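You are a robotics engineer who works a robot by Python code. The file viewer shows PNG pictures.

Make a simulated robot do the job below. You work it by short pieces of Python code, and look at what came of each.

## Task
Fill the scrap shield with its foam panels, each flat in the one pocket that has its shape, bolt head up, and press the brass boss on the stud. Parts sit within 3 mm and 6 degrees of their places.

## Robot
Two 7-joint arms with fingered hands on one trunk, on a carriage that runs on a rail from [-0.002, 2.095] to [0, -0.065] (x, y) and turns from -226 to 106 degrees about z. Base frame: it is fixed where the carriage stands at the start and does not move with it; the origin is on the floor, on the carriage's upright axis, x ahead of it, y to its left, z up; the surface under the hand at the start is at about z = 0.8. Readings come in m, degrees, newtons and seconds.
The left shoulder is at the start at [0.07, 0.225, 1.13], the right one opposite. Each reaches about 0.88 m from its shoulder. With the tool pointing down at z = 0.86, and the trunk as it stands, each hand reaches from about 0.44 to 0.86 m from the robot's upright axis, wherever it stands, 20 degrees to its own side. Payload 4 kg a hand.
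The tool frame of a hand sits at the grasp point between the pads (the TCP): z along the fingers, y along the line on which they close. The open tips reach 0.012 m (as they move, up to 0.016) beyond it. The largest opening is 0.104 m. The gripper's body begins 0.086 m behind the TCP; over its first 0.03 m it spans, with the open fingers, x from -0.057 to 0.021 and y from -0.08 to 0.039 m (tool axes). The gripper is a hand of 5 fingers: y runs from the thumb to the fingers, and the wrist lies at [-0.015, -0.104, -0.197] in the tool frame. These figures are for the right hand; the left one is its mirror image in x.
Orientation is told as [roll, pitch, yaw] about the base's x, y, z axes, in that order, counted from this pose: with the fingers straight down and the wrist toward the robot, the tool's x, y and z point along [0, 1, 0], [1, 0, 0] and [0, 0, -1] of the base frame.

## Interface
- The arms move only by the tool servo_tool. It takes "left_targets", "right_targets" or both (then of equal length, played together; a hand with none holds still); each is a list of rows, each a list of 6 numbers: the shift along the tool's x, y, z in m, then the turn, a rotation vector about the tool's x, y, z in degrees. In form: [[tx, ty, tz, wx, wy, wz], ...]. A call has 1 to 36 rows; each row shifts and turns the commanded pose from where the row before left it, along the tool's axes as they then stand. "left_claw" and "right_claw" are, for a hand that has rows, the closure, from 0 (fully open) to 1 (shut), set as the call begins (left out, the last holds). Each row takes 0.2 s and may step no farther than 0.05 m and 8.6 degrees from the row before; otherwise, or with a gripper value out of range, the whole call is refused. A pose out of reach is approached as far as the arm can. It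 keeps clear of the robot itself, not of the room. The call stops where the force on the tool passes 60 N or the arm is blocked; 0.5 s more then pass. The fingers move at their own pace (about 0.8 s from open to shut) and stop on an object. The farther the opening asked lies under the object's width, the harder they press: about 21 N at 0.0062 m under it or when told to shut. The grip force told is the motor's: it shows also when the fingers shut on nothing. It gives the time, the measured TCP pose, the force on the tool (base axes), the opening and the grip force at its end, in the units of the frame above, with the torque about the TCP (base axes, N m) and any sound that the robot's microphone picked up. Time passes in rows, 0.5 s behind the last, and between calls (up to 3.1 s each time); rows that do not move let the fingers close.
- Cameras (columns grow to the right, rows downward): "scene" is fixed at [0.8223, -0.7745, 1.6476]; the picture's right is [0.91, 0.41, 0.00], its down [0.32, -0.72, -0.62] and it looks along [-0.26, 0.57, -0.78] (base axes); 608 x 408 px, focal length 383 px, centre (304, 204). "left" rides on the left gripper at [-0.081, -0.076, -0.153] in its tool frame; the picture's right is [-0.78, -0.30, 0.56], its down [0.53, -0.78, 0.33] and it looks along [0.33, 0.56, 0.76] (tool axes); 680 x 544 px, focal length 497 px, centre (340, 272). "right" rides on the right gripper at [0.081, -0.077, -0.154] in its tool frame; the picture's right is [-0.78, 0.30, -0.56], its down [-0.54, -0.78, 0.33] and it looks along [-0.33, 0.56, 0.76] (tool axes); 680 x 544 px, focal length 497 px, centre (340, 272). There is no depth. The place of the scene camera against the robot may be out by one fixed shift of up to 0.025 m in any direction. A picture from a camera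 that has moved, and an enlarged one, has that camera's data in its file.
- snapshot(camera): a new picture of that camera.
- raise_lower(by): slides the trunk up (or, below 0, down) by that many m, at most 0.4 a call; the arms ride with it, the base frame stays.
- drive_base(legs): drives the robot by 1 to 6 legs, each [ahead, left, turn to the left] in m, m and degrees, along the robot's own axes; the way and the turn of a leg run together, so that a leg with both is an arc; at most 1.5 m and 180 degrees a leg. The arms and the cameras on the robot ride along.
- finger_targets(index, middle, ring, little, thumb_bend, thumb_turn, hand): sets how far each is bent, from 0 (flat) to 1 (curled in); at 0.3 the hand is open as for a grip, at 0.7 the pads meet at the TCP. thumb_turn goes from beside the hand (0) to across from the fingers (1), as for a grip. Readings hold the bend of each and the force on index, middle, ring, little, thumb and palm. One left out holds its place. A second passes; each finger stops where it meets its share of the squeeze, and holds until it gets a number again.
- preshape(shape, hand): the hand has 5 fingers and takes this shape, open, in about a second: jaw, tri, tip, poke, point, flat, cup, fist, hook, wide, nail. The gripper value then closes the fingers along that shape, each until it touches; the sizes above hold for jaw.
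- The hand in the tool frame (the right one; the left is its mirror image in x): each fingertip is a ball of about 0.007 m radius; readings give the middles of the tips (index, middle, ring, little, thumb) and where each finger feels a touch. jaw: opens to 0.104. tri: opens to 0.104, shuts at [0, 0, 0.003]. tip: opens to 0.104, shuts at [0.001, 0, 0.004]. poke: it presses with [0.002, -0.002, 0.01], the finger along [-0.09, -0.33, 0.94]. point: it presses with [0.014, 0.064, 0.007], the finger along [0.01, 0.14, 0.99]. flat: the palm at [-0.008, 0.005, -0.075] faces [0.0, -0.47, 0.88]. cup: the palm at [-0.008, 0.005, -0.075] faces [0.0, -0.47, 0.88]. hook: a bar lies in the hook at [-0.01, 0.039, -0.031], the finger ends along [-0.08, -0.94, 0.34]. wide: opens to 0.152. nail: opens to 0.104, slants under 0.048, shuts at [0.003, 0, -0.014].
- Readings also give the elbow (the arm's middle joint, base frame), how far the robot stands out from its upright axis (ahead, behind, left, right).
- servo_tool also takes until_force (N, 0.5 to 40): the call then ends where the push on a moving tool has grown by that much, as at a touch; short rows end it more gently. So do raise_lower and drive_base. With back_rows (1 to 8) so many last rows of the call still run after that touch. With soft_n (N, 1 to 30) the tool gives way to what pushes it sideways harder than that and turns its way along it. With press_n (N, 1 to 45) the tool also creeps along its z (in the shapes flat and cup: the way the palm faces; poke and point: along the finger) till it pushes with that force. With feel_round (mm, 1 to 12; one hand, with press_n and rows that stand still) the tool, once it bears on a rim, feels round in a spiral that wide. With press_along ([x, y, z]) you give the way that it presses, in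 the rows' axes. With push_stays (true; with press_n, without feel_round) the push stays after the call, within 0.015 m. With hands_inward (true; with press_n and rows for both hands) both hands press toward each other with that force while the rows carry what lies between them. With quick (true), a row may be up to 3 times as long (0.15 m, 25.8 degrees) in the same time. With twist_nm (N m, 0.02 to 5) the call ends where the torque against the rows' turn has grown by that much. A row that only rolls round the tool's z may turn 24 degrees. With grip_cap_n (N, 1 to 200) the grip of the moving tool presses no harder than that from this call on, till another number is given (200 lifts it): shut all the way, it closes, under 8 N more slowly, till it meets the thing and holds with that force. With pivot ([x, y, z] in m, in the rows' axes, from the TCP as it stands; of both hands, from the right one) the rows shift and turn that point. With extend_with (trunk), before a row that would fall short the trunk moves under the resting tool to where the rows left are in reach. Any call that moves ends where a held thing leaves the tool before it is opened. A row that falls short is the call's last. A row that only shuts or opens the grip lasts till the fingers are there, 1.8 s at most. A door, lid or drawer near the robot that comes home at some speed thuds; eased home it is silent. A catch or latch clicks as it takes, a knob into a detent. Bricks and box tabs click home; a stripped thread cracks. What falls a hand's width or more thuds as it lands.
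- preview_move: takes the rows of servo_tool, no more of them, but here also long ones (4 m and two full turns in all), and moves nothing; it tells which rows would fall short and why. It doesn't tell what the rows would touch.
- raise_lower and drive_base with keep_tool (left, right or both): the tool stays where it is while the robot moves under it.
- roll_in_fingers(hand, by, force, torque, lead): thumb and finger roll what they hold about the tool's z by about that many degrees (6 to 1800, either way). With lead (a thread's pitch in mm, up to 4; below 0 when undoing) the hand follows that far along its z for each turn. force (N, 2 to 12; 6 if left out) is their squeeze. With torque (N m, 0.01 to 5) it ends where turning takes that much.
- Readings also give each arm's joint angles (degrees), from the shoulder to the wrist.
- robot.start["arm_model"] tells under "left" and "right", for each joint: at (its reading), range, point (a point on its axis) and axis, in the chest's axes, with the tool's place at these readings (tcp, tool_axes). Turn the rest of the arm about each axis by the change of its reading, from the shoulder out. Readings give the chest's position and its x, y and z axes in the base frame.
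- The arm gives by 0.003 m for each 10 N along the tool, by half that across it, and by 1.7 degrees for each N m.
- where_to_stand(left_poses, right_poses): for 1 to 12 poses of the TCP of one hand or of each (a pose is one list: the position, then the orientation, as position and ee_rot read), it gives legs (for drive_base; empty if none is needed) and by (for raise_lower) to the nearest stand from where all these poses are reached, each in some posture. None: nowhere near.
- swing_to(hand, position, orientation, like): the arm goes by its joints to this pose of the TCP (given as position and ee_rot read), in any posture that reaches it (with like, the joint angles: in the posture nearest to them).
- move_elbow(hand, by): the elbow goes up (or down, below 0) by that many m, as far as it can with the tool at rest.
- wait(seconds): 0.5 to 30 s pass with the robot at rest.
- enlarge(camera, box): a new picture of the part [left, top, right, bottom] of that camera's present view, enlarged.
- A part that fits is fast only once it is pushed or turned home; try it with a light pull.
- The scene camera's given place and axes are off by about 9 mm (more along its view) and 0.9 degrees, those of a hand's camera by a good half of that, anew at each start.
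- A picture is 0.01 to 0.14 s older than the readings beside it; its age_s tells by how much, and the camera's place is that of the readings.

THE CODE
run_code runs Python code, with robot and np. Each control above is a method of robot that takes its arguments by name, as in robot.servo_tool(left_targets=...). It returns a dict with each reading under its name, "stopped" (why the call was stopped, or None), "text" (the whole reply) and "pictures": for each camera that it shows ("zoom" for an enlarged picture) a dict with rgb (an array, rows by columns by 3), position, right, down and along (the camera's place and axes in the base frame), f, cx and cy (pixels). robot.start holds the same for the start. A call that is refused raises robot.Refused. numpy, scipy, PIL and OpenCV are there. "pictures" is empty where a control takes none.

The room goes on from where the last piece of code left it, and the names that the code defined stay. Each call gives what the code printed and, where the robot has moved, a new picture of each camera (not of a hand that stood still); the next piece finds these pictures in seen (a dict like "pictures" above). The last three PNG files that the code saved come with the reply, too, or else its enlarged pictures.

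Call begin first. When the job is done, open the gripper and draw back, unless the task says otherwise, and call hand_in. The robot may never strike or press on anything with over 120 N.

Request:
begin()

```text
The code runs in /workdir/runs/start0.
time: 0.0
left_position: [0.5877, 0.1074, 1.0658]
left_ee_rot: [0.0, 0.0, 0.0]
left_ft_force: [-0.2, -0.5, 0.1]
left_torque: [0.0, 0.01, 0.01]
left_opening: 0.1037
left_grip_force: 0.1
left_shape: jaw
left_bend: [0.3, 0.3, 0.3, 0.3, 0.3, 0.97]
left_finger forces: [0.0, 0.0, 0.0, 0.1, 0.0, 0.0]
left_fingertips: [[-0.0059, 0.0582, 0.0031], [0.0118, 0.058, 0.0044], [0.0276, 0.0599, 0.0], [0.0433, 0.0574, -0.0188], [0.0002, -0.0587, 0.0017]]
left_joint angles: [70.1, 18.7, -38.0, 102.1, 37.2, -115.2, 44.7]
left_elbow: [0.3805, 0.3213, 1.0361]
right_position: [0.5008, -0.3734, 1.1176]
right_ee_rot: [0.0, 0.0, 0.0]
right_ft_force: [-0.2, -0.5, 0.4]
right_torque: [0.02, 0.02, 0.0]
right_opening: 0.1037
right_grip_force: 0.1
right_shape: jaw
right_bend: [0.3, 0.3, 0.3, 0.3, 0.3, 0.97]
right_finger forces: [0.0, 0.0, 0.1, 0.0, 0.0, 0.0]
right_fingertips: [[0.0059, 0.0576, 0.0031], [-0.01, 0.0591, 0.0037], [-0.0283, 0.0586, -0.0001], [-0.0428, 0.057, -0.0189], [0.0005, -0.0583, 0.0024]]
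right_joint angles: [65.7, 63.3, -22.4, 110.7, 70.8, -105.9, 29.6]
right_elbow: [0.2237, -0.5246, 1.0791]
trunk travel left (down, up): [-0.625, 0.315]
robot x, y, heading: [0.0004, -0.002, 0.3]
stands out: [0.664, 0.228, 2.315, 0.604]
chest position: [0.0004, -0.0009, 1.1303]
chest axes: [[1.0, 0.0, 0.0], [0.0, 1.0, 0.0], [0.0, 0.0, 1.0]]
at 0 s; pictures: scene, right, left
```

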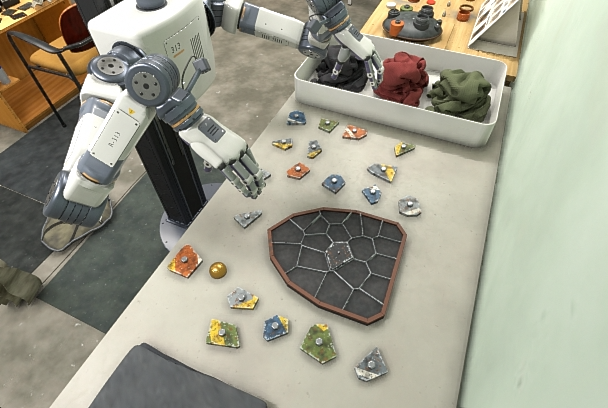

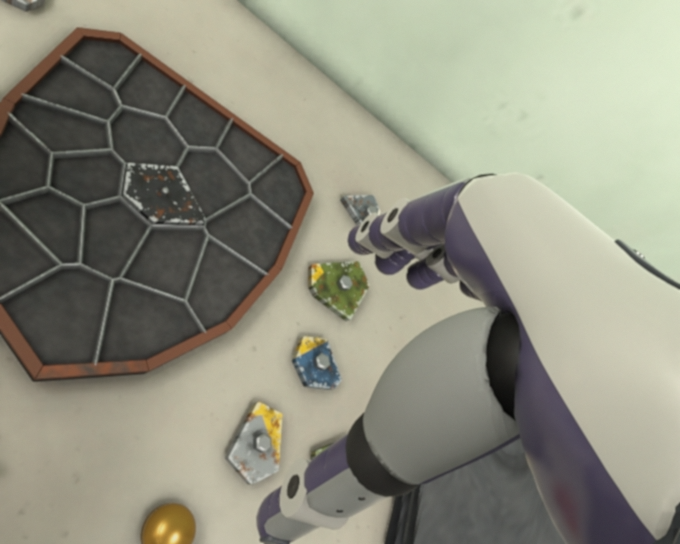

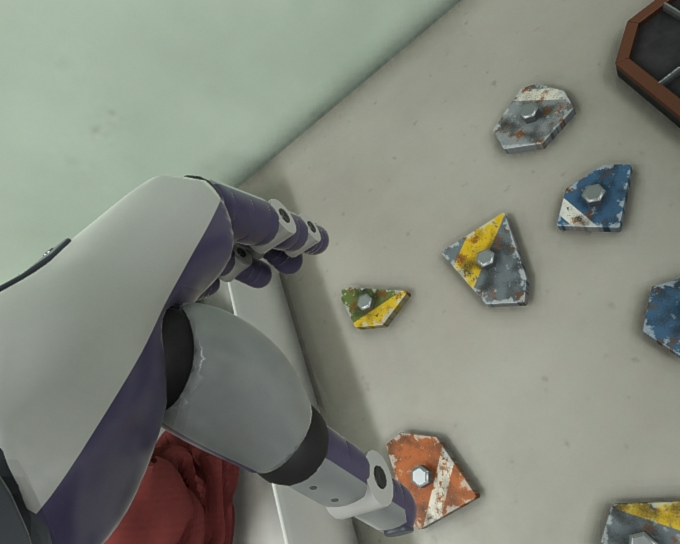

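```python
import json
print(robot.start.keys())
for k,v in robot.start['pictures'].items():
    print(k,{a:(b if a!='rgb' else b.shape) for a,b in v.items()})
print(robot.start['arm_model'])
from PIL import Image
r=robot.enlarge(camera='scene',box=[150,190,430,400])
print(r['text']); 
z=r['pictures']['zoom'];print({a:(b if a!='rgb' else b.shape) for a,b in z.items()})
Image.fromarray(z['rgb']).save('a.png')
r=robot.enlarge(camera='scene',box=[220,90,440,240])
Image.fromarray(r['pictures']['zoom']['rgb']).save('b.png')
```

```text
dict_keys(['stopped', 'text', 'time', 'left_position', 'left_ee_rot', 'left_ft_force', 'left_torque', 'left_opening', 'left_grip_force', 'left_shape', 'left_bend', 'left_finger forces', 'left_fingertips', 'left_joint angles', 'left_elbow', 'right_position', 'right_ee_rot', 'right_ft_force', 'right_torque', 'right_opening', 'right_grip_force', 'right_shape', 'right_bend', 'right_finger forces', 'right_fingertips', 'right_joint angles', 'right_elbow', 'trunk travel left (down, up)', 'robot x, y, heading', 'stands out', 'chest position', 'chest axes', 'pictures', 'arm_model'])
scene {'position': array([ 0.8223, -0.7745,  1.6476]), 'right': array([0.9115, 0.4113, 0.    ]), 'down': array([ 0.3227, -0.7151, -0.6201]), 'along': array([-0.255 ,  0.5652, -0.7845]), 'f': 382.9, 'cx': 304.0, 'cy': 204.0, 'age_s': 0.113, 'rgb': (408, 608, 3)}
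right {'position': array([ 0.4235, -0.2919,  1.2706]), 'right': array([ 0.2967, -0.7759,  0.5568]), 'down': array([-0.7765, -0.5354, -0.3324]), 'along': array([ 0.556 , -0.3337, -0.7613]), 'f': 496.6, 'cx': 340.0, 'cy': 272.0, 'age_s': 0.099, 'rgb': (544, 680, 3)}
left {'position': array([0.5128, 0.0257, 1.2198]), 'right': array([-0.2969, -0.7751, -0.5576]), 'down': array([-0.7754,  0.5366, -0.3329]), 'along': array([ 0.5573,  0.3335, -0.7604]), 'f': 496.6, 'cx': 340.0, 'cy': 272.0, 'age_s': 0.104, 'rgb': (544, 680, 3)}
{'left': {'at': [70.07, 18.66, -37.96, 102.06, 37.19, -115.17, 44.72], 'range': [[-66.0, 170.0], [-23.0, 147.0], [-147.0, 147.0], [2.0, 144.0], [-164.0, 164.0], [-115.0, 115.0], [-172.0, 172.0]], 'point': [[0.07, 0.155, 0.0], [0.07, 0.225, 0.0], [0.1608, 0.2576, -0.0329], [0.3819, 0.3221, -0.0963], [0.4276, 0.2608, -0.0254], [0.4837, 0.1222, 0.1328], [0.5168, 0.1222, 0.0888]], 'axis': [[0.0, -1.0, 0.0], [0.3408, 0.0, 0.9401], [-0.8907, -0.32, 0.3229], [0.0276, -0.747, -0.6643], [-0.2577, 0.6367, -0.7267], [-0.5618, -0.7107, -0.4234], [-0.6019, 0.0, 0.7986]], 'slides': [False, False, False, False, False, False, False], 'tcp': [0.5881, 0.1072, -0.0645], 'tool_axes': [[-0.0001, 1.0, -0.0001], [1.0, 0.0001, 0.0001], [0.0001, -0.0001, -1.0]]}, 'right': {'at': [65.73, 63.35, -22.42, 110.66, 70.81, -105.95, 29.61], 'range': [[-66.0, 170.0], [-23.0, 147.0], [-147.0, 147.0], [2.0, 144.0], [-164.0, 164.0], [-115.0, 115.0], [-172.0, 172.0]], 'point': [[0.07, -0.155, 0.0], [0.07, -0.225, 0.0], [0.1117, -0.3162, -0.0188], [0.2228, -0.5255, -0.0486], [0.2868, -0.4923, 0.0268], [0.396, -0.3889, 0.1841], [0.4291, -0.3888, 0.1401]], 'axis': [[0.0, -1.0, 0.0], [-0.4111, 0.0, -0.9116], [0.409, -0.8937, -0.1844], [-0.5964, -0.4147, 0.6872], [0.502, 0.4753, 0.7225], [0.3954,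 -0.8691, 0.297], [0.6016, 0.0007, -0.7988]], 'slides': [False, False, False, False, False, False, False], 'tcp': [0.5004, -0.3737, -0.0132], 'tool_axes': [[-0.0009, 1.0, 0.0002], [1.0, 0.0009, -0.0003], [-0.0003, 0.0002, -1.0]]}}
1.94 times; it has an f, cx and cy of its own
{'position': array([ 0.8223, -0.7745,  1.6476]), 'right': array([0.9115, 0.4113, 0.    ]), 'down': array([ 0.3227, -0.7151, -0.6201]), 'along': array([-0.255 ,  0.5652, -0.7845]), 'f': 743.9, 'cx': 331.2, 'cy': 27.2, 'age_s': 0.113, 'rgb': (408, 608, 3)}
at 0 s; pictures: a.png, b.png
```

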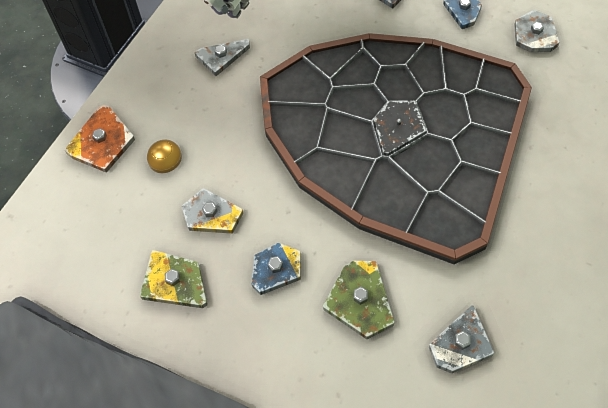

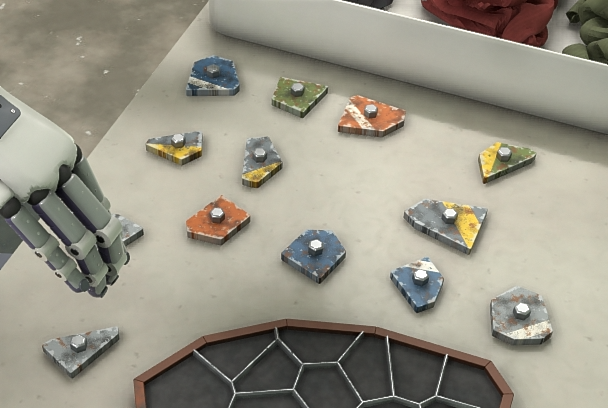

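```python
import time, cv2, pickle
from scipy.spatial.transform import Rotation as Rot
R0=np.array([[0,1,0],[1,0,0],[0,0,-1.]]).T
def Rof(e): return Rot.from_euler('xyz',e,degrees=True).as_matrix()@R0
def eof(R): return Rot.from_matrix(R@R0.T).as_euler('xyz',degrees=True)
def proj(c,P):
    P=np.asarray(P,float)-c['position']
    z=P@c['along']
    return np.stack([c['cx']+c['f']*(P@c['right'])/z, c['cy']+c['f']*(P@c['down'])/z],-1)
def ray(c,uv):
    uv=np.asarray(uv,float)
    return (uv[...,0:1]-c['cx'])/c['f']*c['right']+(uv[...,1:2]-c['cy'])/c['f']*c['down']+c['along']
def hit(c,uv,z):
    d=ray(c,uv); t=(z-c['position'][2])/d[...,2:3]
    return c['position']+t*d
def ortho(c,x0,x1,y0,y1,z,res=0.001,off=-0.5):
    # image: up = +x, left = +y
    xs=np.arange(x1,x0,-res); ys=np.arange(y1,y0,-res)
    X,Y=np.meshgrid(xs,ys,indexing='ij')
    P=np.stack([X,Y,np.full_like(X,z)],-1)
    uv=proj(c,P).astype(np.float32)+off
    bad=((P-c['position'])@c['along'])<0.01
    uv[bad]=-100
    return cv2.remap(c['rgb'],uv[...,0],uv[...,1],cv2.INTER_CUBIC)
def save(a,n): Image.fromarray(a).save(n)
S=robot.start['pictures']
o=ortho(S['scene'],0.25,0.95,-0.75,0.45,0.81)
save(o,'a.png')
save(ortho(S['right'],0.25,0.95,-0.75,0.45,0.81),'b.png')
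save(ortho(S['left'],0.25,0.95,-0.75,0.45,0.81),'c.png')
```

```text
at 0 s; pictures: a.png, b.png, c.png
```

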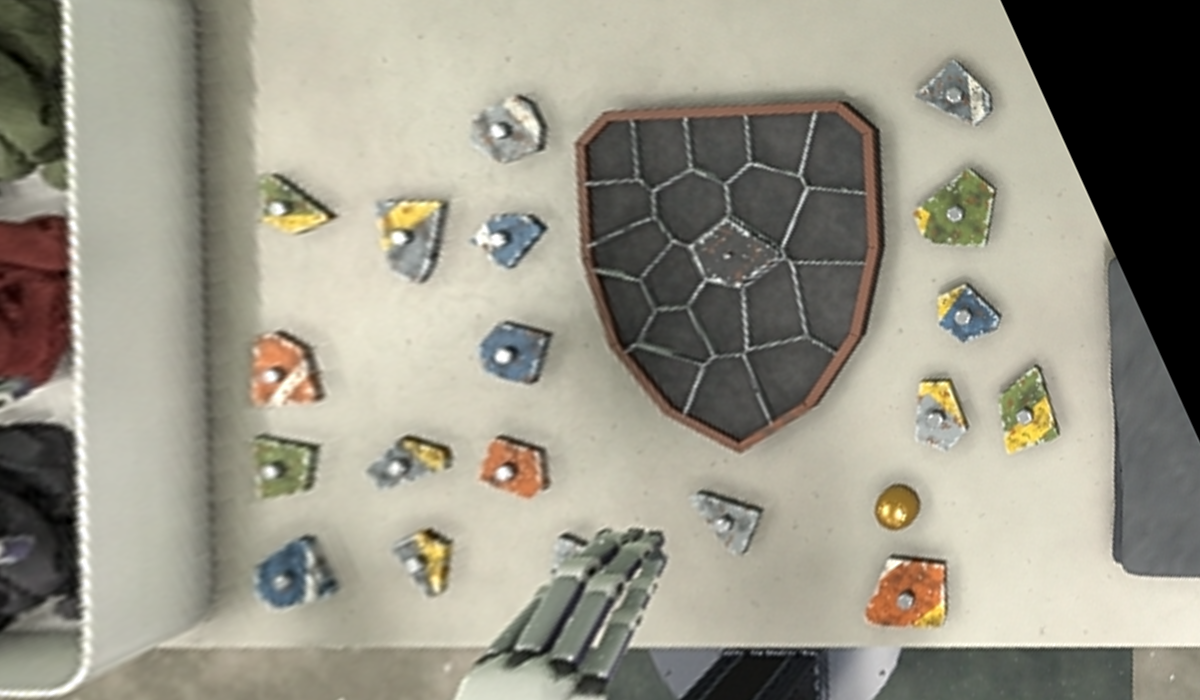

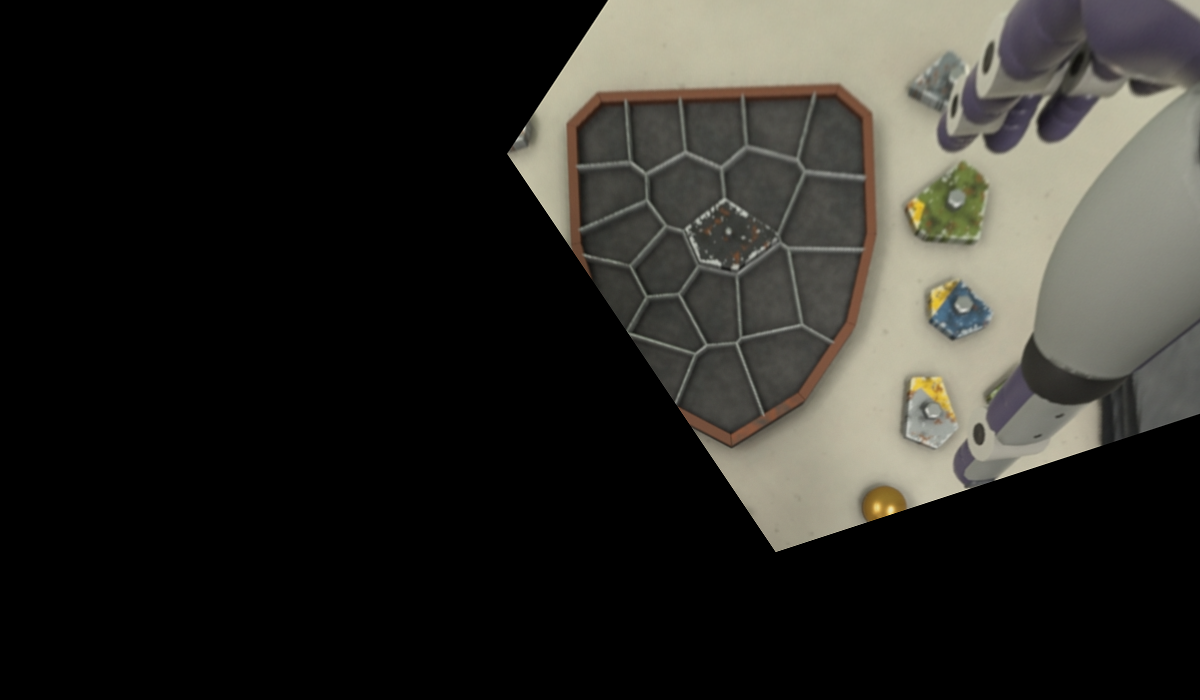

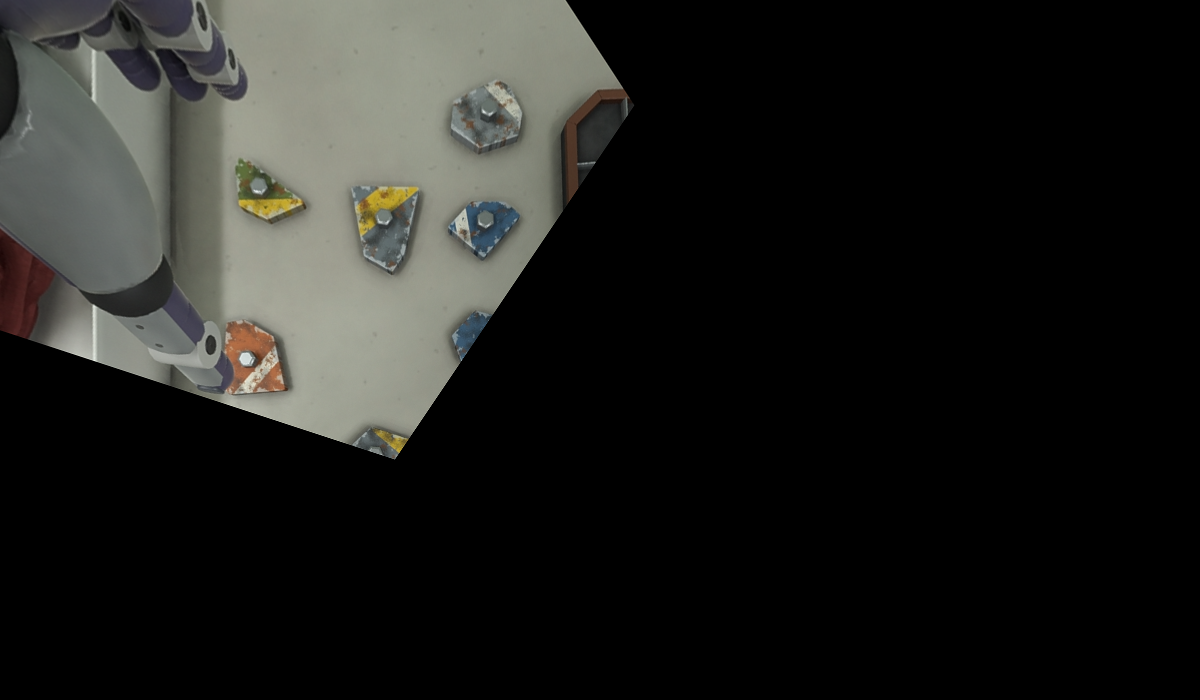

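```python
ST={'r':robot.start}
def upd(r):
    if 'right_position' in r: ST['r']=r
    return r
def pose(h):
    r=ST['r']; return np.array(r[h+'_position'],float),Rof(r[h+'_ee_rot'])
def rows_to(p0,Ra,p1,Rb,step=0.03,ang=7.0,nmin=1):
    rv=Rot.from_matrix(Ra.T@Rb).as_rotvec()
    n=max(nmin,int(np.ceil(np.linalg.norm(p1-p0)/step)),int(np.ceil(np.degrees(np.linalg.norm(rv))/ang)))
    rows=[];R=Ra.copy();dR=Rot.from_rotvec(rv/n).as_matrix()
    for i in range(n):
        rows.append([float(v) for v in list(R.T@(p1-p0)/n)+list(np.degrees(rv/n))]);R=R@dR
    return rows
def brief(r,h='right'):
    print('t',r.get('time'),'stop',r.get('stopped'),h,r.get(h+'_position'),r.get(h+'_ee_rot'),'F',r.get(h+'_ft_force'),'open',r.get(h+'_opening'),'grip',r.get(h+'_grip_force'))
AM=robot.start['arm_model']
def fk(h,q):
    m=AM[h];R=np.eye(3);t=np.zeros(3);pts=[];axs=[]
    for i in range(7):
        a=np.array(m['axis'][i]);a=a/np.linalg.norm(a);p=np.array(m['point'][i])
        pts.append(R@p+t);axs.append(R@a)
        Ri=Rot.from_rotvec(a*np.radians(q[i]-m['at'][i])).as_matrix()
        t=t+R@(p-Ri@p);R=R@Ri
    return R@np.array(m['tcp'])+t,R@np.array(m['tool_axes']).T,np.array(pts),np.array(axs)
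for h in('left','right'):
    p,R,_,_=fk(h,robot.start[h+'_joint angles']);print(p+robot.start['chest position'],eof(R))
p,R=pose('right')
for yaw in (-150,-120,-90,-60,60,90,120,150):
    rows=rows_to(p,R,np.array([0.68,-0.28,0.9]),Rof([0,0,0]),step=1,ang=90)+rows_to(np.zeros(3),Rof([0,0,0]),np.zeros(3),Rof([0,0,yaw]),ang=15)
    r=robot.preview_move(right_targets=rows)
    print(yaw,len(rows),r['text'])
print(r.keys())
```

```text
[0.58835572 0.10655394 1.06590022] [ 0.070952   -0.02508833 -0.00668908]
[ 0.50098433 -0.37407212  1.11704183] [ 0.02504208 -0.03552844  0.13654614]
-150 11 right hand would fall short: row 10, 11 (row 10: joint 4 at its end (1 is at the shoulder); short by 0.002 m and 8.0 degrees; no clear posture reaches the last pose from here; it does with the tool turned by [15.0, -26.0, 0.0] degrees about the base axes; with extend_with the robot looks for a place from which the rows are in reach)
right fingertips at the last pose, as now bent (base frame): [[0.632, -0.314, 0.896], [0.623, -0.3, 0.895], [0.614, -0.285, 0.899], [0.609, -0.271, 0.918], [0.731, -0.251, 0.897]]
-120 9 every row is in reach
right fingertips at the last pose, as now bent (base frame): [[0.656, -0.333, 0.896], [0.64, -0.326, 0.895], [0.626, -0.317, 0.899], [0.614, -0.308, 0.918], [0.709, -0.229, 0.897]]
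-90 7 every row is in reach
right fingertips at the last pose, as now bent (base frame): [[0.686, -0.338, 0.896], [0.669, -0.339, 0.895], [0.652, -0.339, 0.899], [0.637, -0.337, 0.918], [0.679, -0.221, 0.897]]
-60 5 every row is in reach
right fingertips at the last pose, as now bent (base frame): [[0.714, -0.327, 0.896], [0.699, -0.337, 0.895], [0.685, -0.345, 0.899], [0.671, -0.351, 0.918], [0.65, -0.229, 0.897]]
60 5 every row is in reach
right fingertips at the last pose, as now bent (base frame): [[0.703, -0.227, 0.896], [0.718, -0.234, 0.895], [0.733, -0.243, 0.899], [0.745, -0.252, 0.918], [0.65, -0.331, 0.897]]
90 7 every row is in reach
right fingertips at the last pose, as now bent (base frame): [[0.673, -0.222, 0.896], [0.69, -0.221, 0.895], [0.707, -0.221, 0.899], [0.722, -0.223, 0.918], [0.68, -0.339, 0.897]]
120 9 right hand would fall short: row 8, 9 (row 8: the arm is stretched; short by 0.0 m and 5.0 degrees; no clear posture reaches the last pose from here; it does with the tool turned by [-8.0, -29.0, 0.0] degrees about the base axes; with extend_with the robot looks for a place from which the rows are in reach)
right fingertips at the last pose, as now bent (base frame): [[0.645, -0.233, 0.896], [0.659, -0.224, 0.895], [0.674, -0.215, 0.899], [0.688, -0.209, 0.918], [0.709, -0.331, 0.897]]
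150 11 right hand would fall short: row 8, 9, 10, 11 (row 8: the arm is stretched; short by 0.0 m and 5.0 degrees; no clear posture reaches the last pose from here; it does with the tool turned by [-15.0, -26.0, 0.0] degrees about the base axes; with extend_with the robot looks for a place from which the rows are in reach)
right fingertips at the last pose, as now bent (base frame): [[0.626, -0.256, 0.896], [0.634, -0.241, 0.895], [0.642, -0.226, 0.899], [0.652, -0.214, 0.918], [0.731, -0.31, 0.897]]
dict_keys(['stopped', 'text', 'right hand would fall short', 'right fingertips at the last pose, as now bent (base frame)', 'pictures'])
at 0 s; pictures: scene
```

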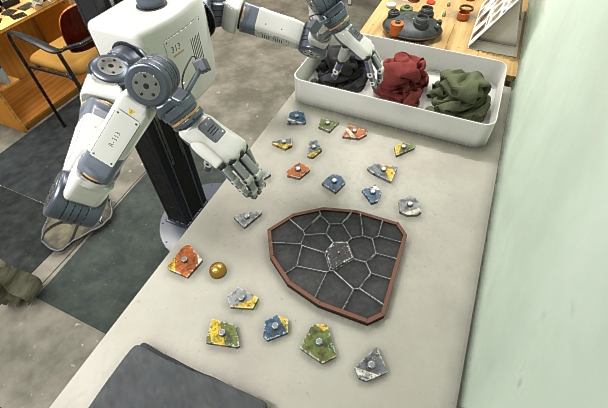

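```python
def run_rows(h,rows,**kw):
    r=None
    for i in range(0,len(rows),36):
        r=upd(robot.servo_tool(**{h+'_targets':rows[i:i+36]},**kw))
        if r['stopped']: break
    return r
def check(h,rows):
    # merge not needed; preview up to 36
    r=robot.preview_move(**{h+'_targets':rows[:36]})
    ok='every row is in reach' in r['text']
    return ok,r['text'].split('\n')[0]
def goto(h,p1,e1,step=0.03,ang=7.0,chk=True,**kw):
    p0,Ra=pose(h); Rb=Rof(e1) if np.shape(e1)==(3,) else e1
    rows=rows_to(p0,Ra,np.array(p1,float),Rb,step,ang)
    if chk:
        ok,t=check(h,rows)
        if not ok: raise RuntimeError(t)
    r=run_rows(h,rows,**kw)
    if r['stopped']: print('STOP',r['stopped'])
    return r
CAMT={}
for h in('left','right'):
    c=S[h];p=np.array(robot.start[h+'_position']);R=Rof(robot.start[h+'_ee_rot'])
    CAMT[h]=(R.T@(c['position']-p),R.T@np.stack([c['right'],c['down'],c['along']],1))
print(CAMT)
def viewpose(h,target,e,dist,px):
    R=Rof(e);t,Rc=CAMT[h]
    d=np.array([(px[0]-340)/496.6,(px[1]-272)/496.6,1]);d/=np.linalg.norm(d)
    cpos=np.array(target)-dist*(R@Rc@d)
    return cpos-R@t
PICS=[]
def grab(h,tag='',zoom=None):
    r=robot.snapshot(camera=h) if zoom is None else robot.enlarge(camera=h,box=zoom)
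    c=dict(r['pictures'][h if zoom is None else 'zoom']);c['cam']=h;c['tag']=tag
    if h!='scene': c['tcp']=pose(h)
    PICS.append(c);return c
for e in ([0,0,0],[0,15,0],[10,25,0],[15,25,0]):
    p=viewpose('right',[0.68,-0.28,0.81],e,0.45,(190,240));
    R=Rof(e);print(e,p,R@CAMT['right'][1][:,2],check('right',rows_to(*pose('right'),p,R)))
```

```text
{'left': (array([-0.0817, -0.0749, -0.154 ]), array([[-0.7751,  0.5366,  0.3335],
       [-0.2969, -0.7754,  0.5573],
       [ 0.5576,  0.3329,  0.7604]])), 'right': (array([ 0.0815, -0.0773, -0.153 ]), array([[-0.7759, -0.5354, -0.3337],
       [ 0.2967, -0.7765,  0.556 ],
       [-0.5568,  0.3324,  0.7613]]))}
[0, 0, 0] [ 0.53526127 -0.33362304  1.04743163] [ 0.556  -0.3337 -0.7613] (True, 'every row is in reach')
[0, 15, 0] [ 0.60164495 -0.33362304  1.07680249] [ 0.34001582 -0.3337     -0.87926272] (True, 'every row is in reach')
[10, 25, 0] [ 0.64370544 -0.37403796  1.07464709] [ 0.16256658 -0.19643199 -0.96698292] (True, 'every row is in reach')
[15, 25, 0] [ 0.63988062 -0.39324771  1.06644474] [ 0.15663019 -0.12529051 -0.97971356] (True, 'every row is in reach')
at 0 s; pictures: scene
```

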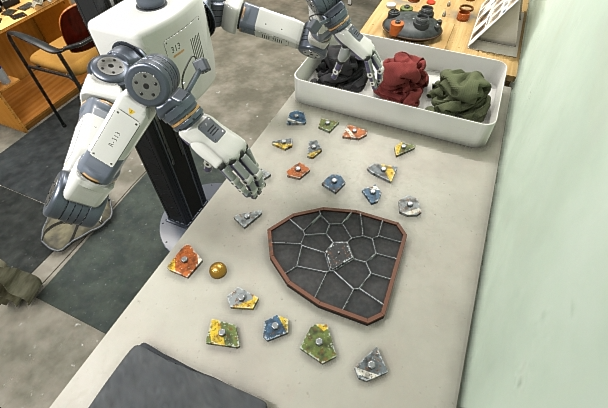

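```python
r=upd(robot.preshape(shape='tip',hand='right'));print(r['text'])
e=[0,22,0];p=viewpose('right',[0.68,-0.28,0.81],e,0.47,(200,230))
r=goto('right',p,e);brief(r);print(p)
c=grab('right','s0')
z=grab('right','s0z',[0,40,400,440]);print({a:b for a,b in z.items() if a!='rgb'},z['rgb'].shape)
save(z['rgb'],'a.png')
```

```text
time: 0.9
left_position: [0.5876, 0.1074, 1.0658]
left_ee_rot: [0.0, 0.0, 0.0]
left_ft_force: [0.0, -0.2, 0.6]
left_torque: [-0.03, 0.03, 0.01]
left_opening: 0.1037
left_grip_force: 0.1
left_shape: jaw
left_bend: [0.3, 0.3, 0.3, 0.3, 0.3, 0.97]
left_finger forces: [0.0, 0.0, 0.0, 0.1, 0.0, 0.0]
left_fingertips: [[-0.0059, 0.0582, 0.0031], [0.0118, 0.058, 0.0044], [0.0276, 0.0599, 0.0], [0.0433, 0.0574, -0.0188], [0.0002, -0.0587, 0.0017]]
left_joint angles: [70.1, 18.7, -38.0, 102.1, 37.2, -115.2, 44.7]
left_elbow: [0.3805, 0.3213, 1.0361]
right_position: [0.5007, -0.3734, 1.1176]
right_ee_rot: [0.0, 0.0, 0.0]
right_ft_force: [-0.7, -0.8, 0.3]
right_torque: [0.0, 0.0, -0.03]
right_opening: 0.0984
right_grip_force: 0.1
right_shape: tip
right_bend: [0.31, 0.9, 0.93, 0.92, 0.3, 0.97]
right_finger forces: [0.1, 0.0, 0.0, 0.1, 0.1, 0.0]
right_fingertips: [[-0.0006, 0.0583, 0.0012], [-0.0094, -0.0033, -0.0411], [-0.0254, -0.0071, -0.0534], [-0.0369, -0.0091, -0.0547], [0.0005, -0.0583, 0.0024]]
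right_joint angles: [65.7, 63.4, -22.4, 110.7, 70.8, -106.0, 29.6]
right_elbow: [0.2237, -0.5246, 1.0791]
trunk travel left (down, up): [-0.625, 0.315]
robot x, y, heading: [0.0004, -0.002, 0.3]
stands out: [0.664, 0.228, 2.315, 0.604]
chest position: [0.0004, -0.0009, 1.1303]
chest axes: [[1.0, 0.0, 0.0], [0.0, 1.0, 0.0], [0.0, 0.0, 1.0]]
t 2.4 stop None right [0.6187, -0.3285, 1.1023] [0.1, 22.1, 0.2] F [0.3, 0.5, 0.6] open 0.0982 grip 0.0
[ 0.61978552 -0.3300834   1.10218345]
{'position': array([ 0.604 , -0.2485,  1.2744]), 'right': array([ 0.4849, -0.777 ,  0.4015]), 'down': array([-0.8443, -0.5356, -0.0169]), 'along': array([ 0.2281, -0.3308, -0.9157]), 'f': 675.3, 'cx': 462.4, 'cy': 315.5, 'age_s': 0.105, 'cam': 'right', 'tag': 's0z', 'tcp': (array([ 0.6187, -0.3285,  1.1023]), array([[-2.83401522e-03,  9.26522986e-01, -3.76227490e-01],
       [ 9.99994677e-01,  3.23418848e-03,  4.32051976e-04],
       [ 1.61709670e-03, -3.76224263e-01, -9.26527220e-01]]))} (544, 680, 3)
at 2 s; pictures: scene, right, a.png
```

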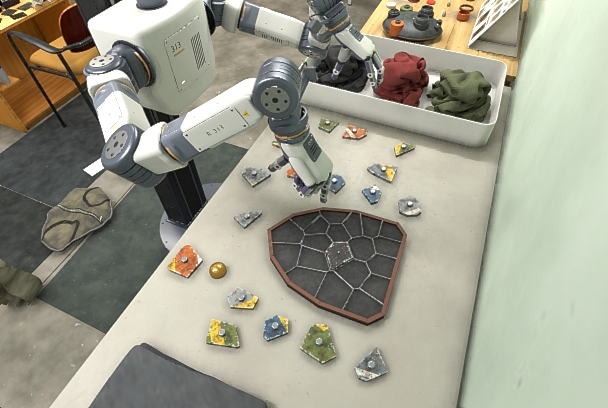

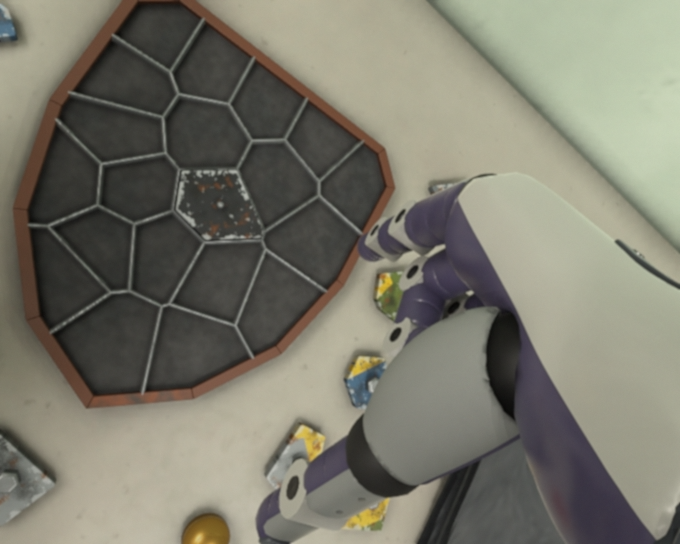

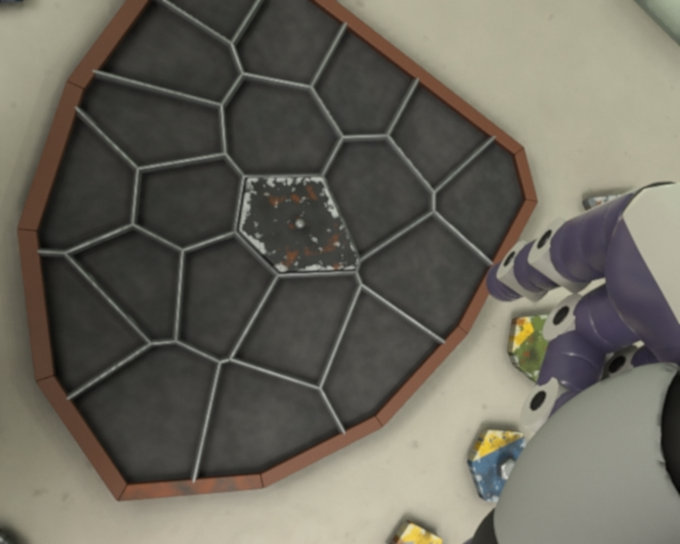

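```python
def grab2(h,tag='',k=2,tiles=None):
    W,H=680,544
    big=np.zeros((H*k,W*k,3),np.uint8);c=None
    for i in range(k):
        for j in range(k):
            if tiles is not None and (i,j) not in tiles: continue
            z=robot.enlarge(camera=h,box=[W*j/k,H*i/k,W*(j+1)/k,H*(i+1)/k])['pictures']['zoom']
            big[H*i:H*(i+1),W*j:W*(j+1)]=z['rgb']
            if c is None:
                c=dict(z);c['cx']=z['cx']+W*j;c['cy']=z['cy']+H*i
    c['rgb']=big;c['cam']=h;c['tag']=tag;c['tcp']=pose(h);c['open']=ST['r'][h+'_opening']
    PICS.append(c);return c
t0=time.time();c=grab2('right','s0');print(time.time()-t0,c['f'],c['cx'],c['cy'])
def look(h,target,e,dist,px=None,tag=''):
    if px is None: px=(190,240) if h=='right' else (490,240)
    p=viewpose(h,target,e,dist,px)
    if p[2]<0.91: raise RuntimeError('low %s'%p)
    r=goto(h,p,e)
    upd(robot.wait(seconds=0.5))
    return grab2(h,tag)
def etilt(yaw,pitch,roll=0):
    return [roll,pitch,yaw]
for e,d in (([0,0,0],0.44),([0,10,-45],0.44),([0,10,-90],0.44),([0,15,-20],0.44),([0,10,40],0.44),([0,10,75],0.44)):
    try:
        c=look('right',[0.68,-0.28,0.81],e,d,tag='shield');brief(ST['r'])
    except RuntimeError as ex: print(e,ex)
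ims=[cv2.resize(c['rgb'],(510,408),interpolation=cv2.INTER_AREA) for c in PICS[-6:]]
save(np.vstack([np.hstack(ims[:3]),np.hstack(ims[3:])]),'a.png')
```

```text
5.294134616851807 993.1 680.0 544.0
t 4.2 stop None right [0.5433, -0.3367, 1.0373] [-0.1, -0.1, 0.1] F [0.6, -0.3, 0.3] open 0.0982 grip 0.0
t 6.6 stop None right [0.5701, -0.2484, 1.0618] [0.0, 9.8, -45.1] F [-0.3, -0.2, 1.0] open 0.0982 grip 0.2
t 9.0 stop None right [0.6263, -0.1809, 1.0573] [-0.2, 10.2, -90.1] F [-0.2, -0.3, 0.8] open 0.0982 grip 0.2
t 12.1 stop None right [0.5894, -0.3052, 1.0682] [0.2, 14.9, -20.2] F [-0.4, -0.2, -0.5] open 0.0982 grip 0.0
t 14.7 stop None right [0.6411, -0.3849, 1.0579] [0.1, 9.9, 40.1] F [-0.3, 0.8, -0.8] open 0.0982 grip 0.1
[0, 10, 75] right hand would fall short: row 4, 5 (row 4: the arm is stretched; short by 0.006 m and 3.0 degrees; no clear posture reaches the last pose from here; it does with the tool turned by [-8.0, -29.0, 5.0] degrees about the base axes; with extend_with the robot looks for a place from which the rows are in reach)
at 15 s; pictures: scene, right, a.png
```

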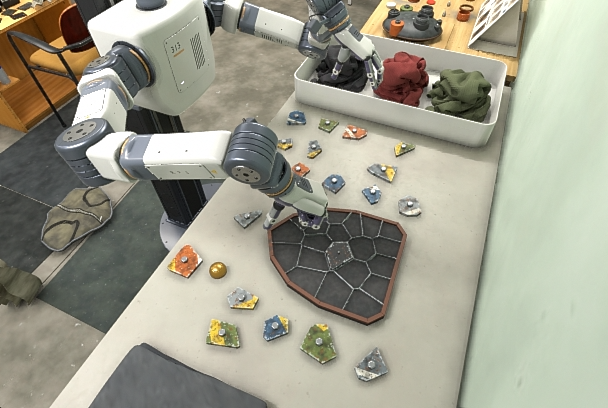

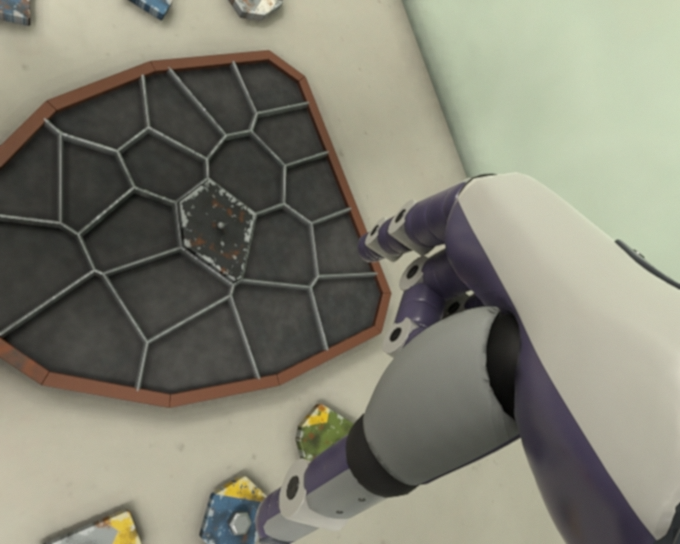

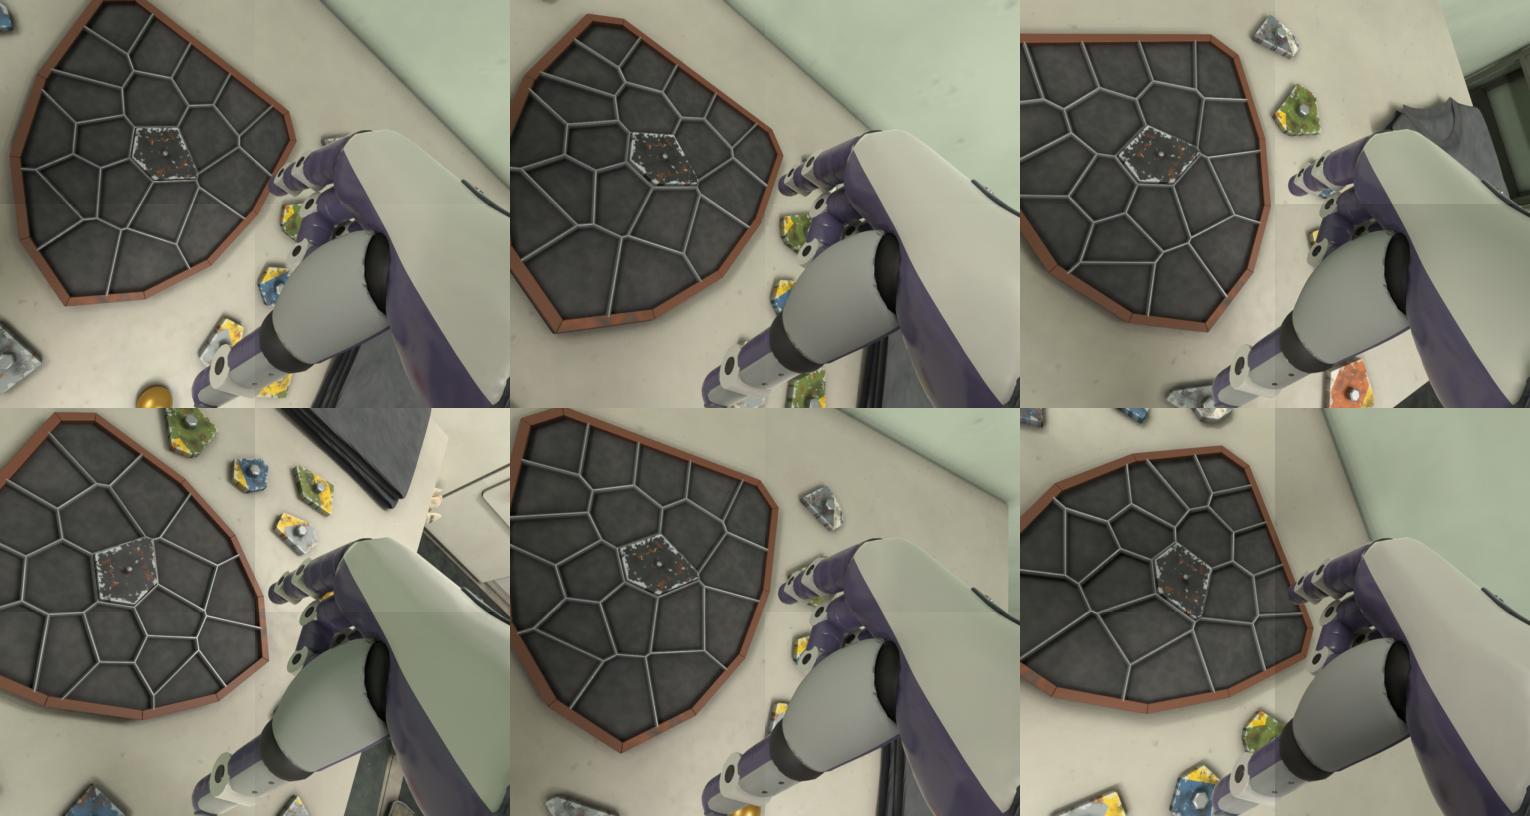

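```python
n0=len(PICS)
for tg,e,d in (([0.78,-0.51,0.81],[0,15,-20],0.38),([0.60,-0.53,0.81],[0,20,-20],0.38),([0.44,-0.48,0.81],[0,22,-30],0.38),([0.45,-0.46,0.81],[0,10,-70],0.38),([0.66,-0.52,0.81],[0,10,-70],0.42),([0.60,-0.52,0.81],[0,5,20],0.42),([0.42,-0.2,0.81],[0,25,-10],0.38)):
    try:
        c=look('right',tg,e,d,tag='rp');brief(ST['r'])
    except RuntimeError as ex: print(e,ex)
def sheet(cs,n='a.png',w=3):
    ims=[cv2.resize(c['rgb'],(510,408),interpolation=cv2.INTER_AREA) for c in cs]
    while len(ims)%w: ims.append(ims[0]*0)
    save(np.vstack([np.hstack(ims[i:i+w]) for i in range(0,len(ims),w)]),n)
sheet(PICS[n0:])
```

```text
[0, 15, -20] right hand would fall short: row 9 (row 9: the arm is stretched; short by 0.01 m and 3.0 degrees; the last pose is in reach with the trunk moved by 0.05 m; with extend_with the robot looks for a place from which the rows are in reach)
t 17.6 stop None right [0.5402, -0.5697, 1.0175] [-0.2, 19.7, -20.0] F [-0.3, 0.3, 0.1] open 0.0982 grip 0.1
t 19.7 stop None right [0.3783, -0.5128, 1.0162] [-0.3, 22.5, -30.0] F [0.3, 0.2, 0.3] open 0.0982 grip 0.0
t 21.8 stop None right [0.3697, -0.4071, 1.0035] [0.4, 9.9, -70.0] F [0.2, -0.4, 0.1] open 0.0982 grip 0.0
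t 24.4 stop None right [0.5763, -0.4521, 1.0394] [-0.2, 9.8, -70.2] F [-0.2, 0.6, 0.8] open 0.0982 grip 0.0
t 27.9 stop None right [0.5163, -0.609, 1.0306] [0.0, 4.9, 20.0] F [-0.8, 0.4, 0.2] open 0.0982 grip 0.1
t 31.5 stop None right [0.3824, -0.2556, 1.0181] [0.2, 25.0, -9.7] F [0.8, 0.3, 0.0] open 0.0982 grip 0.0
at 31 s; pictures: scene, right, a.png
```

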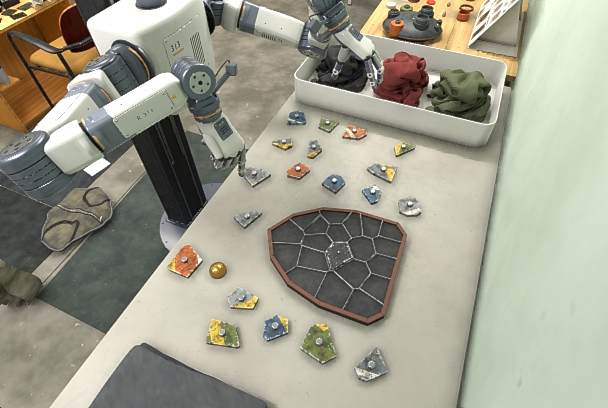

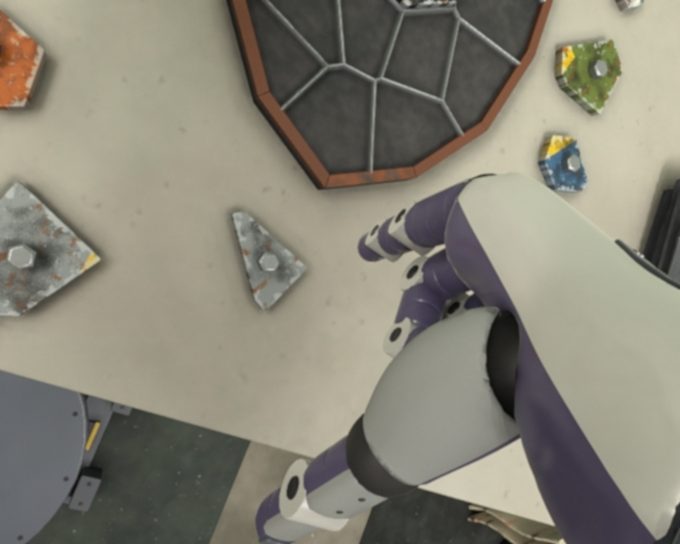

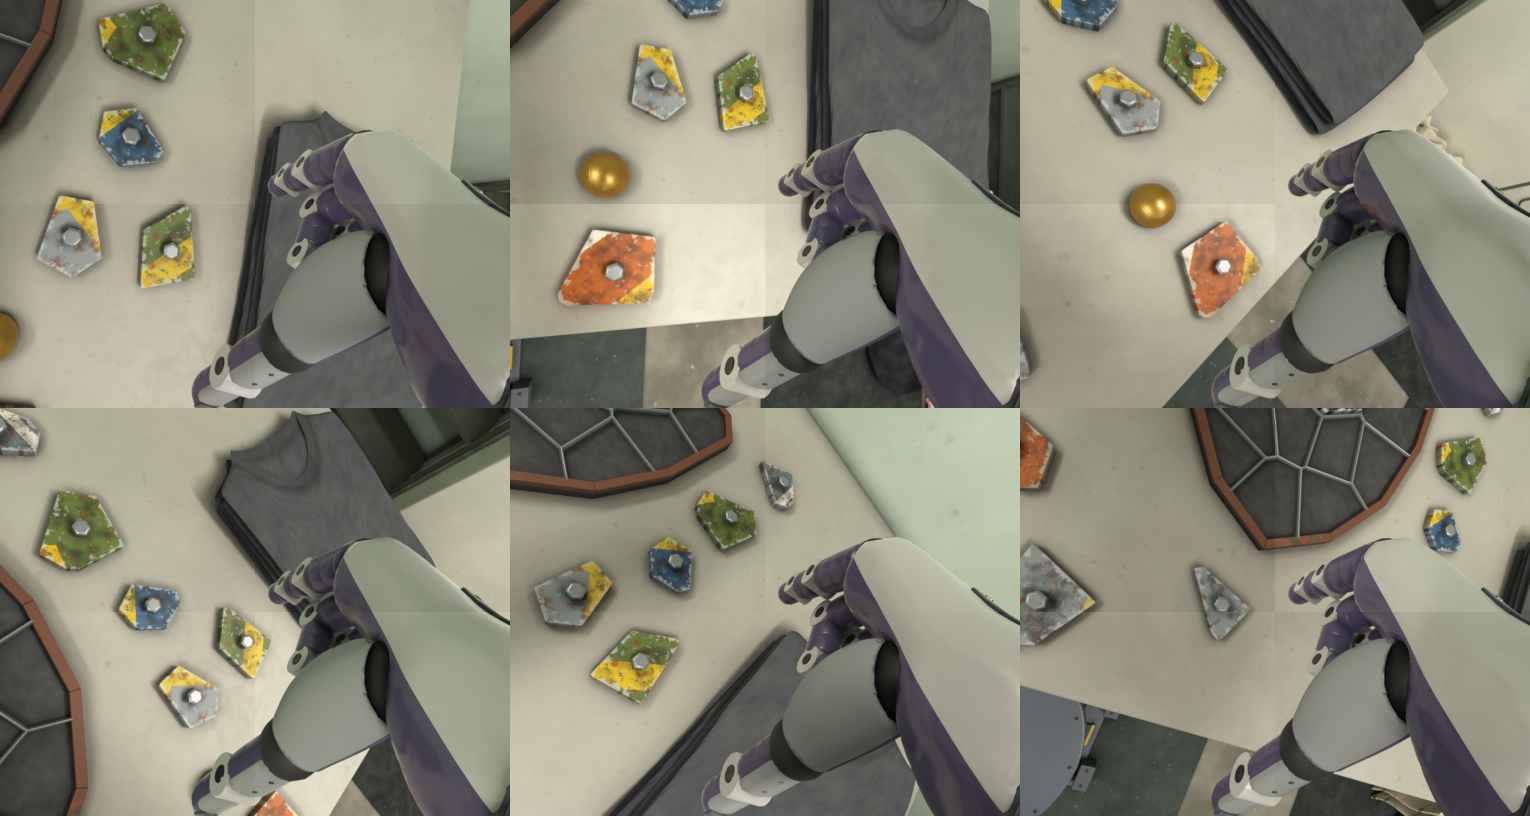

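```python
r=goto('left',[0.5,0.55,1.17],[0,-35,20]);brief(r,'left');print(r['left_elbow'],r['left_joint angles'])
n0=len(PICS)
for tg,e,d in (([0.42,-0.06,0.81],[0,20,10],0.40),([0.42,0.10,0.81],[0,20,25],0.42),([0.56,0.10,0.81],[0,20,25],0.42),([0.72,0.10,0.81],[0,12,25],0.42),([0.72,-0.04,0.81],[0,18,10],0.40),([0.55,-0.03,0.81],[0,10,-40],0.42)):
    try:
        c=look('right',tg,e,d,tag='lp');brief(ST['r'])
    except RuntimeError as ex: print(e,ex)
sheet(PICS[n0:])
```

```text
t 35.1 stop None left [0.5001, 0.55, 1.1684] [-0.1, -34.8, 19.8] F [0.0, 1.2, 0.7] open 0.1039 grip 0.1
[0.0034, 0.5549, 1.1941] [57.3, 107.5, -39.2, 115.2, 59.6, -45.6, 49.1]
t 37.1 stop None right [0.3846, -0.1238, 1.0341] [0.2, 20.4, 9.8] F [-0.1, 0.1, 0.2] open 0.0982 grip 0.2
t 39.3 stop None right [0.4005, 0.0289, 1.0518] [-0.3, 19.7, 24.9] F [-0.3, 0.3, -0.3] open 0.0982 grip 0.1
t 41.2 stop None right [0.5384, 0.0311, 1.0529] [0.0, 20.2, 25.1] F [-0.9, 0.3, 0.0] open 0.0982 grip 0.0
t 43.1 stop None right [0.6663, 0.0131, 1.0448] [0.0, 11.9, 25.3] F [-0.3, 0.1, 0.1] open 0.0982 grip 0.0
t 44.8 stop None right [0.6764, -0.1071, 1.0308] [-0.1, 17.9, 9.7] F [0.1, 0.0, 0.1] open 0.0982 grip 0.0
t 47.5 stop None right [0.4446, -0.0115, 1.0407] [-0.2, 10.0, -40.0] F [0.0, 0.2, 0.2] open 0.0982 grip 0.0
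at 47 s; pictures: scene, right, left, a.png
```

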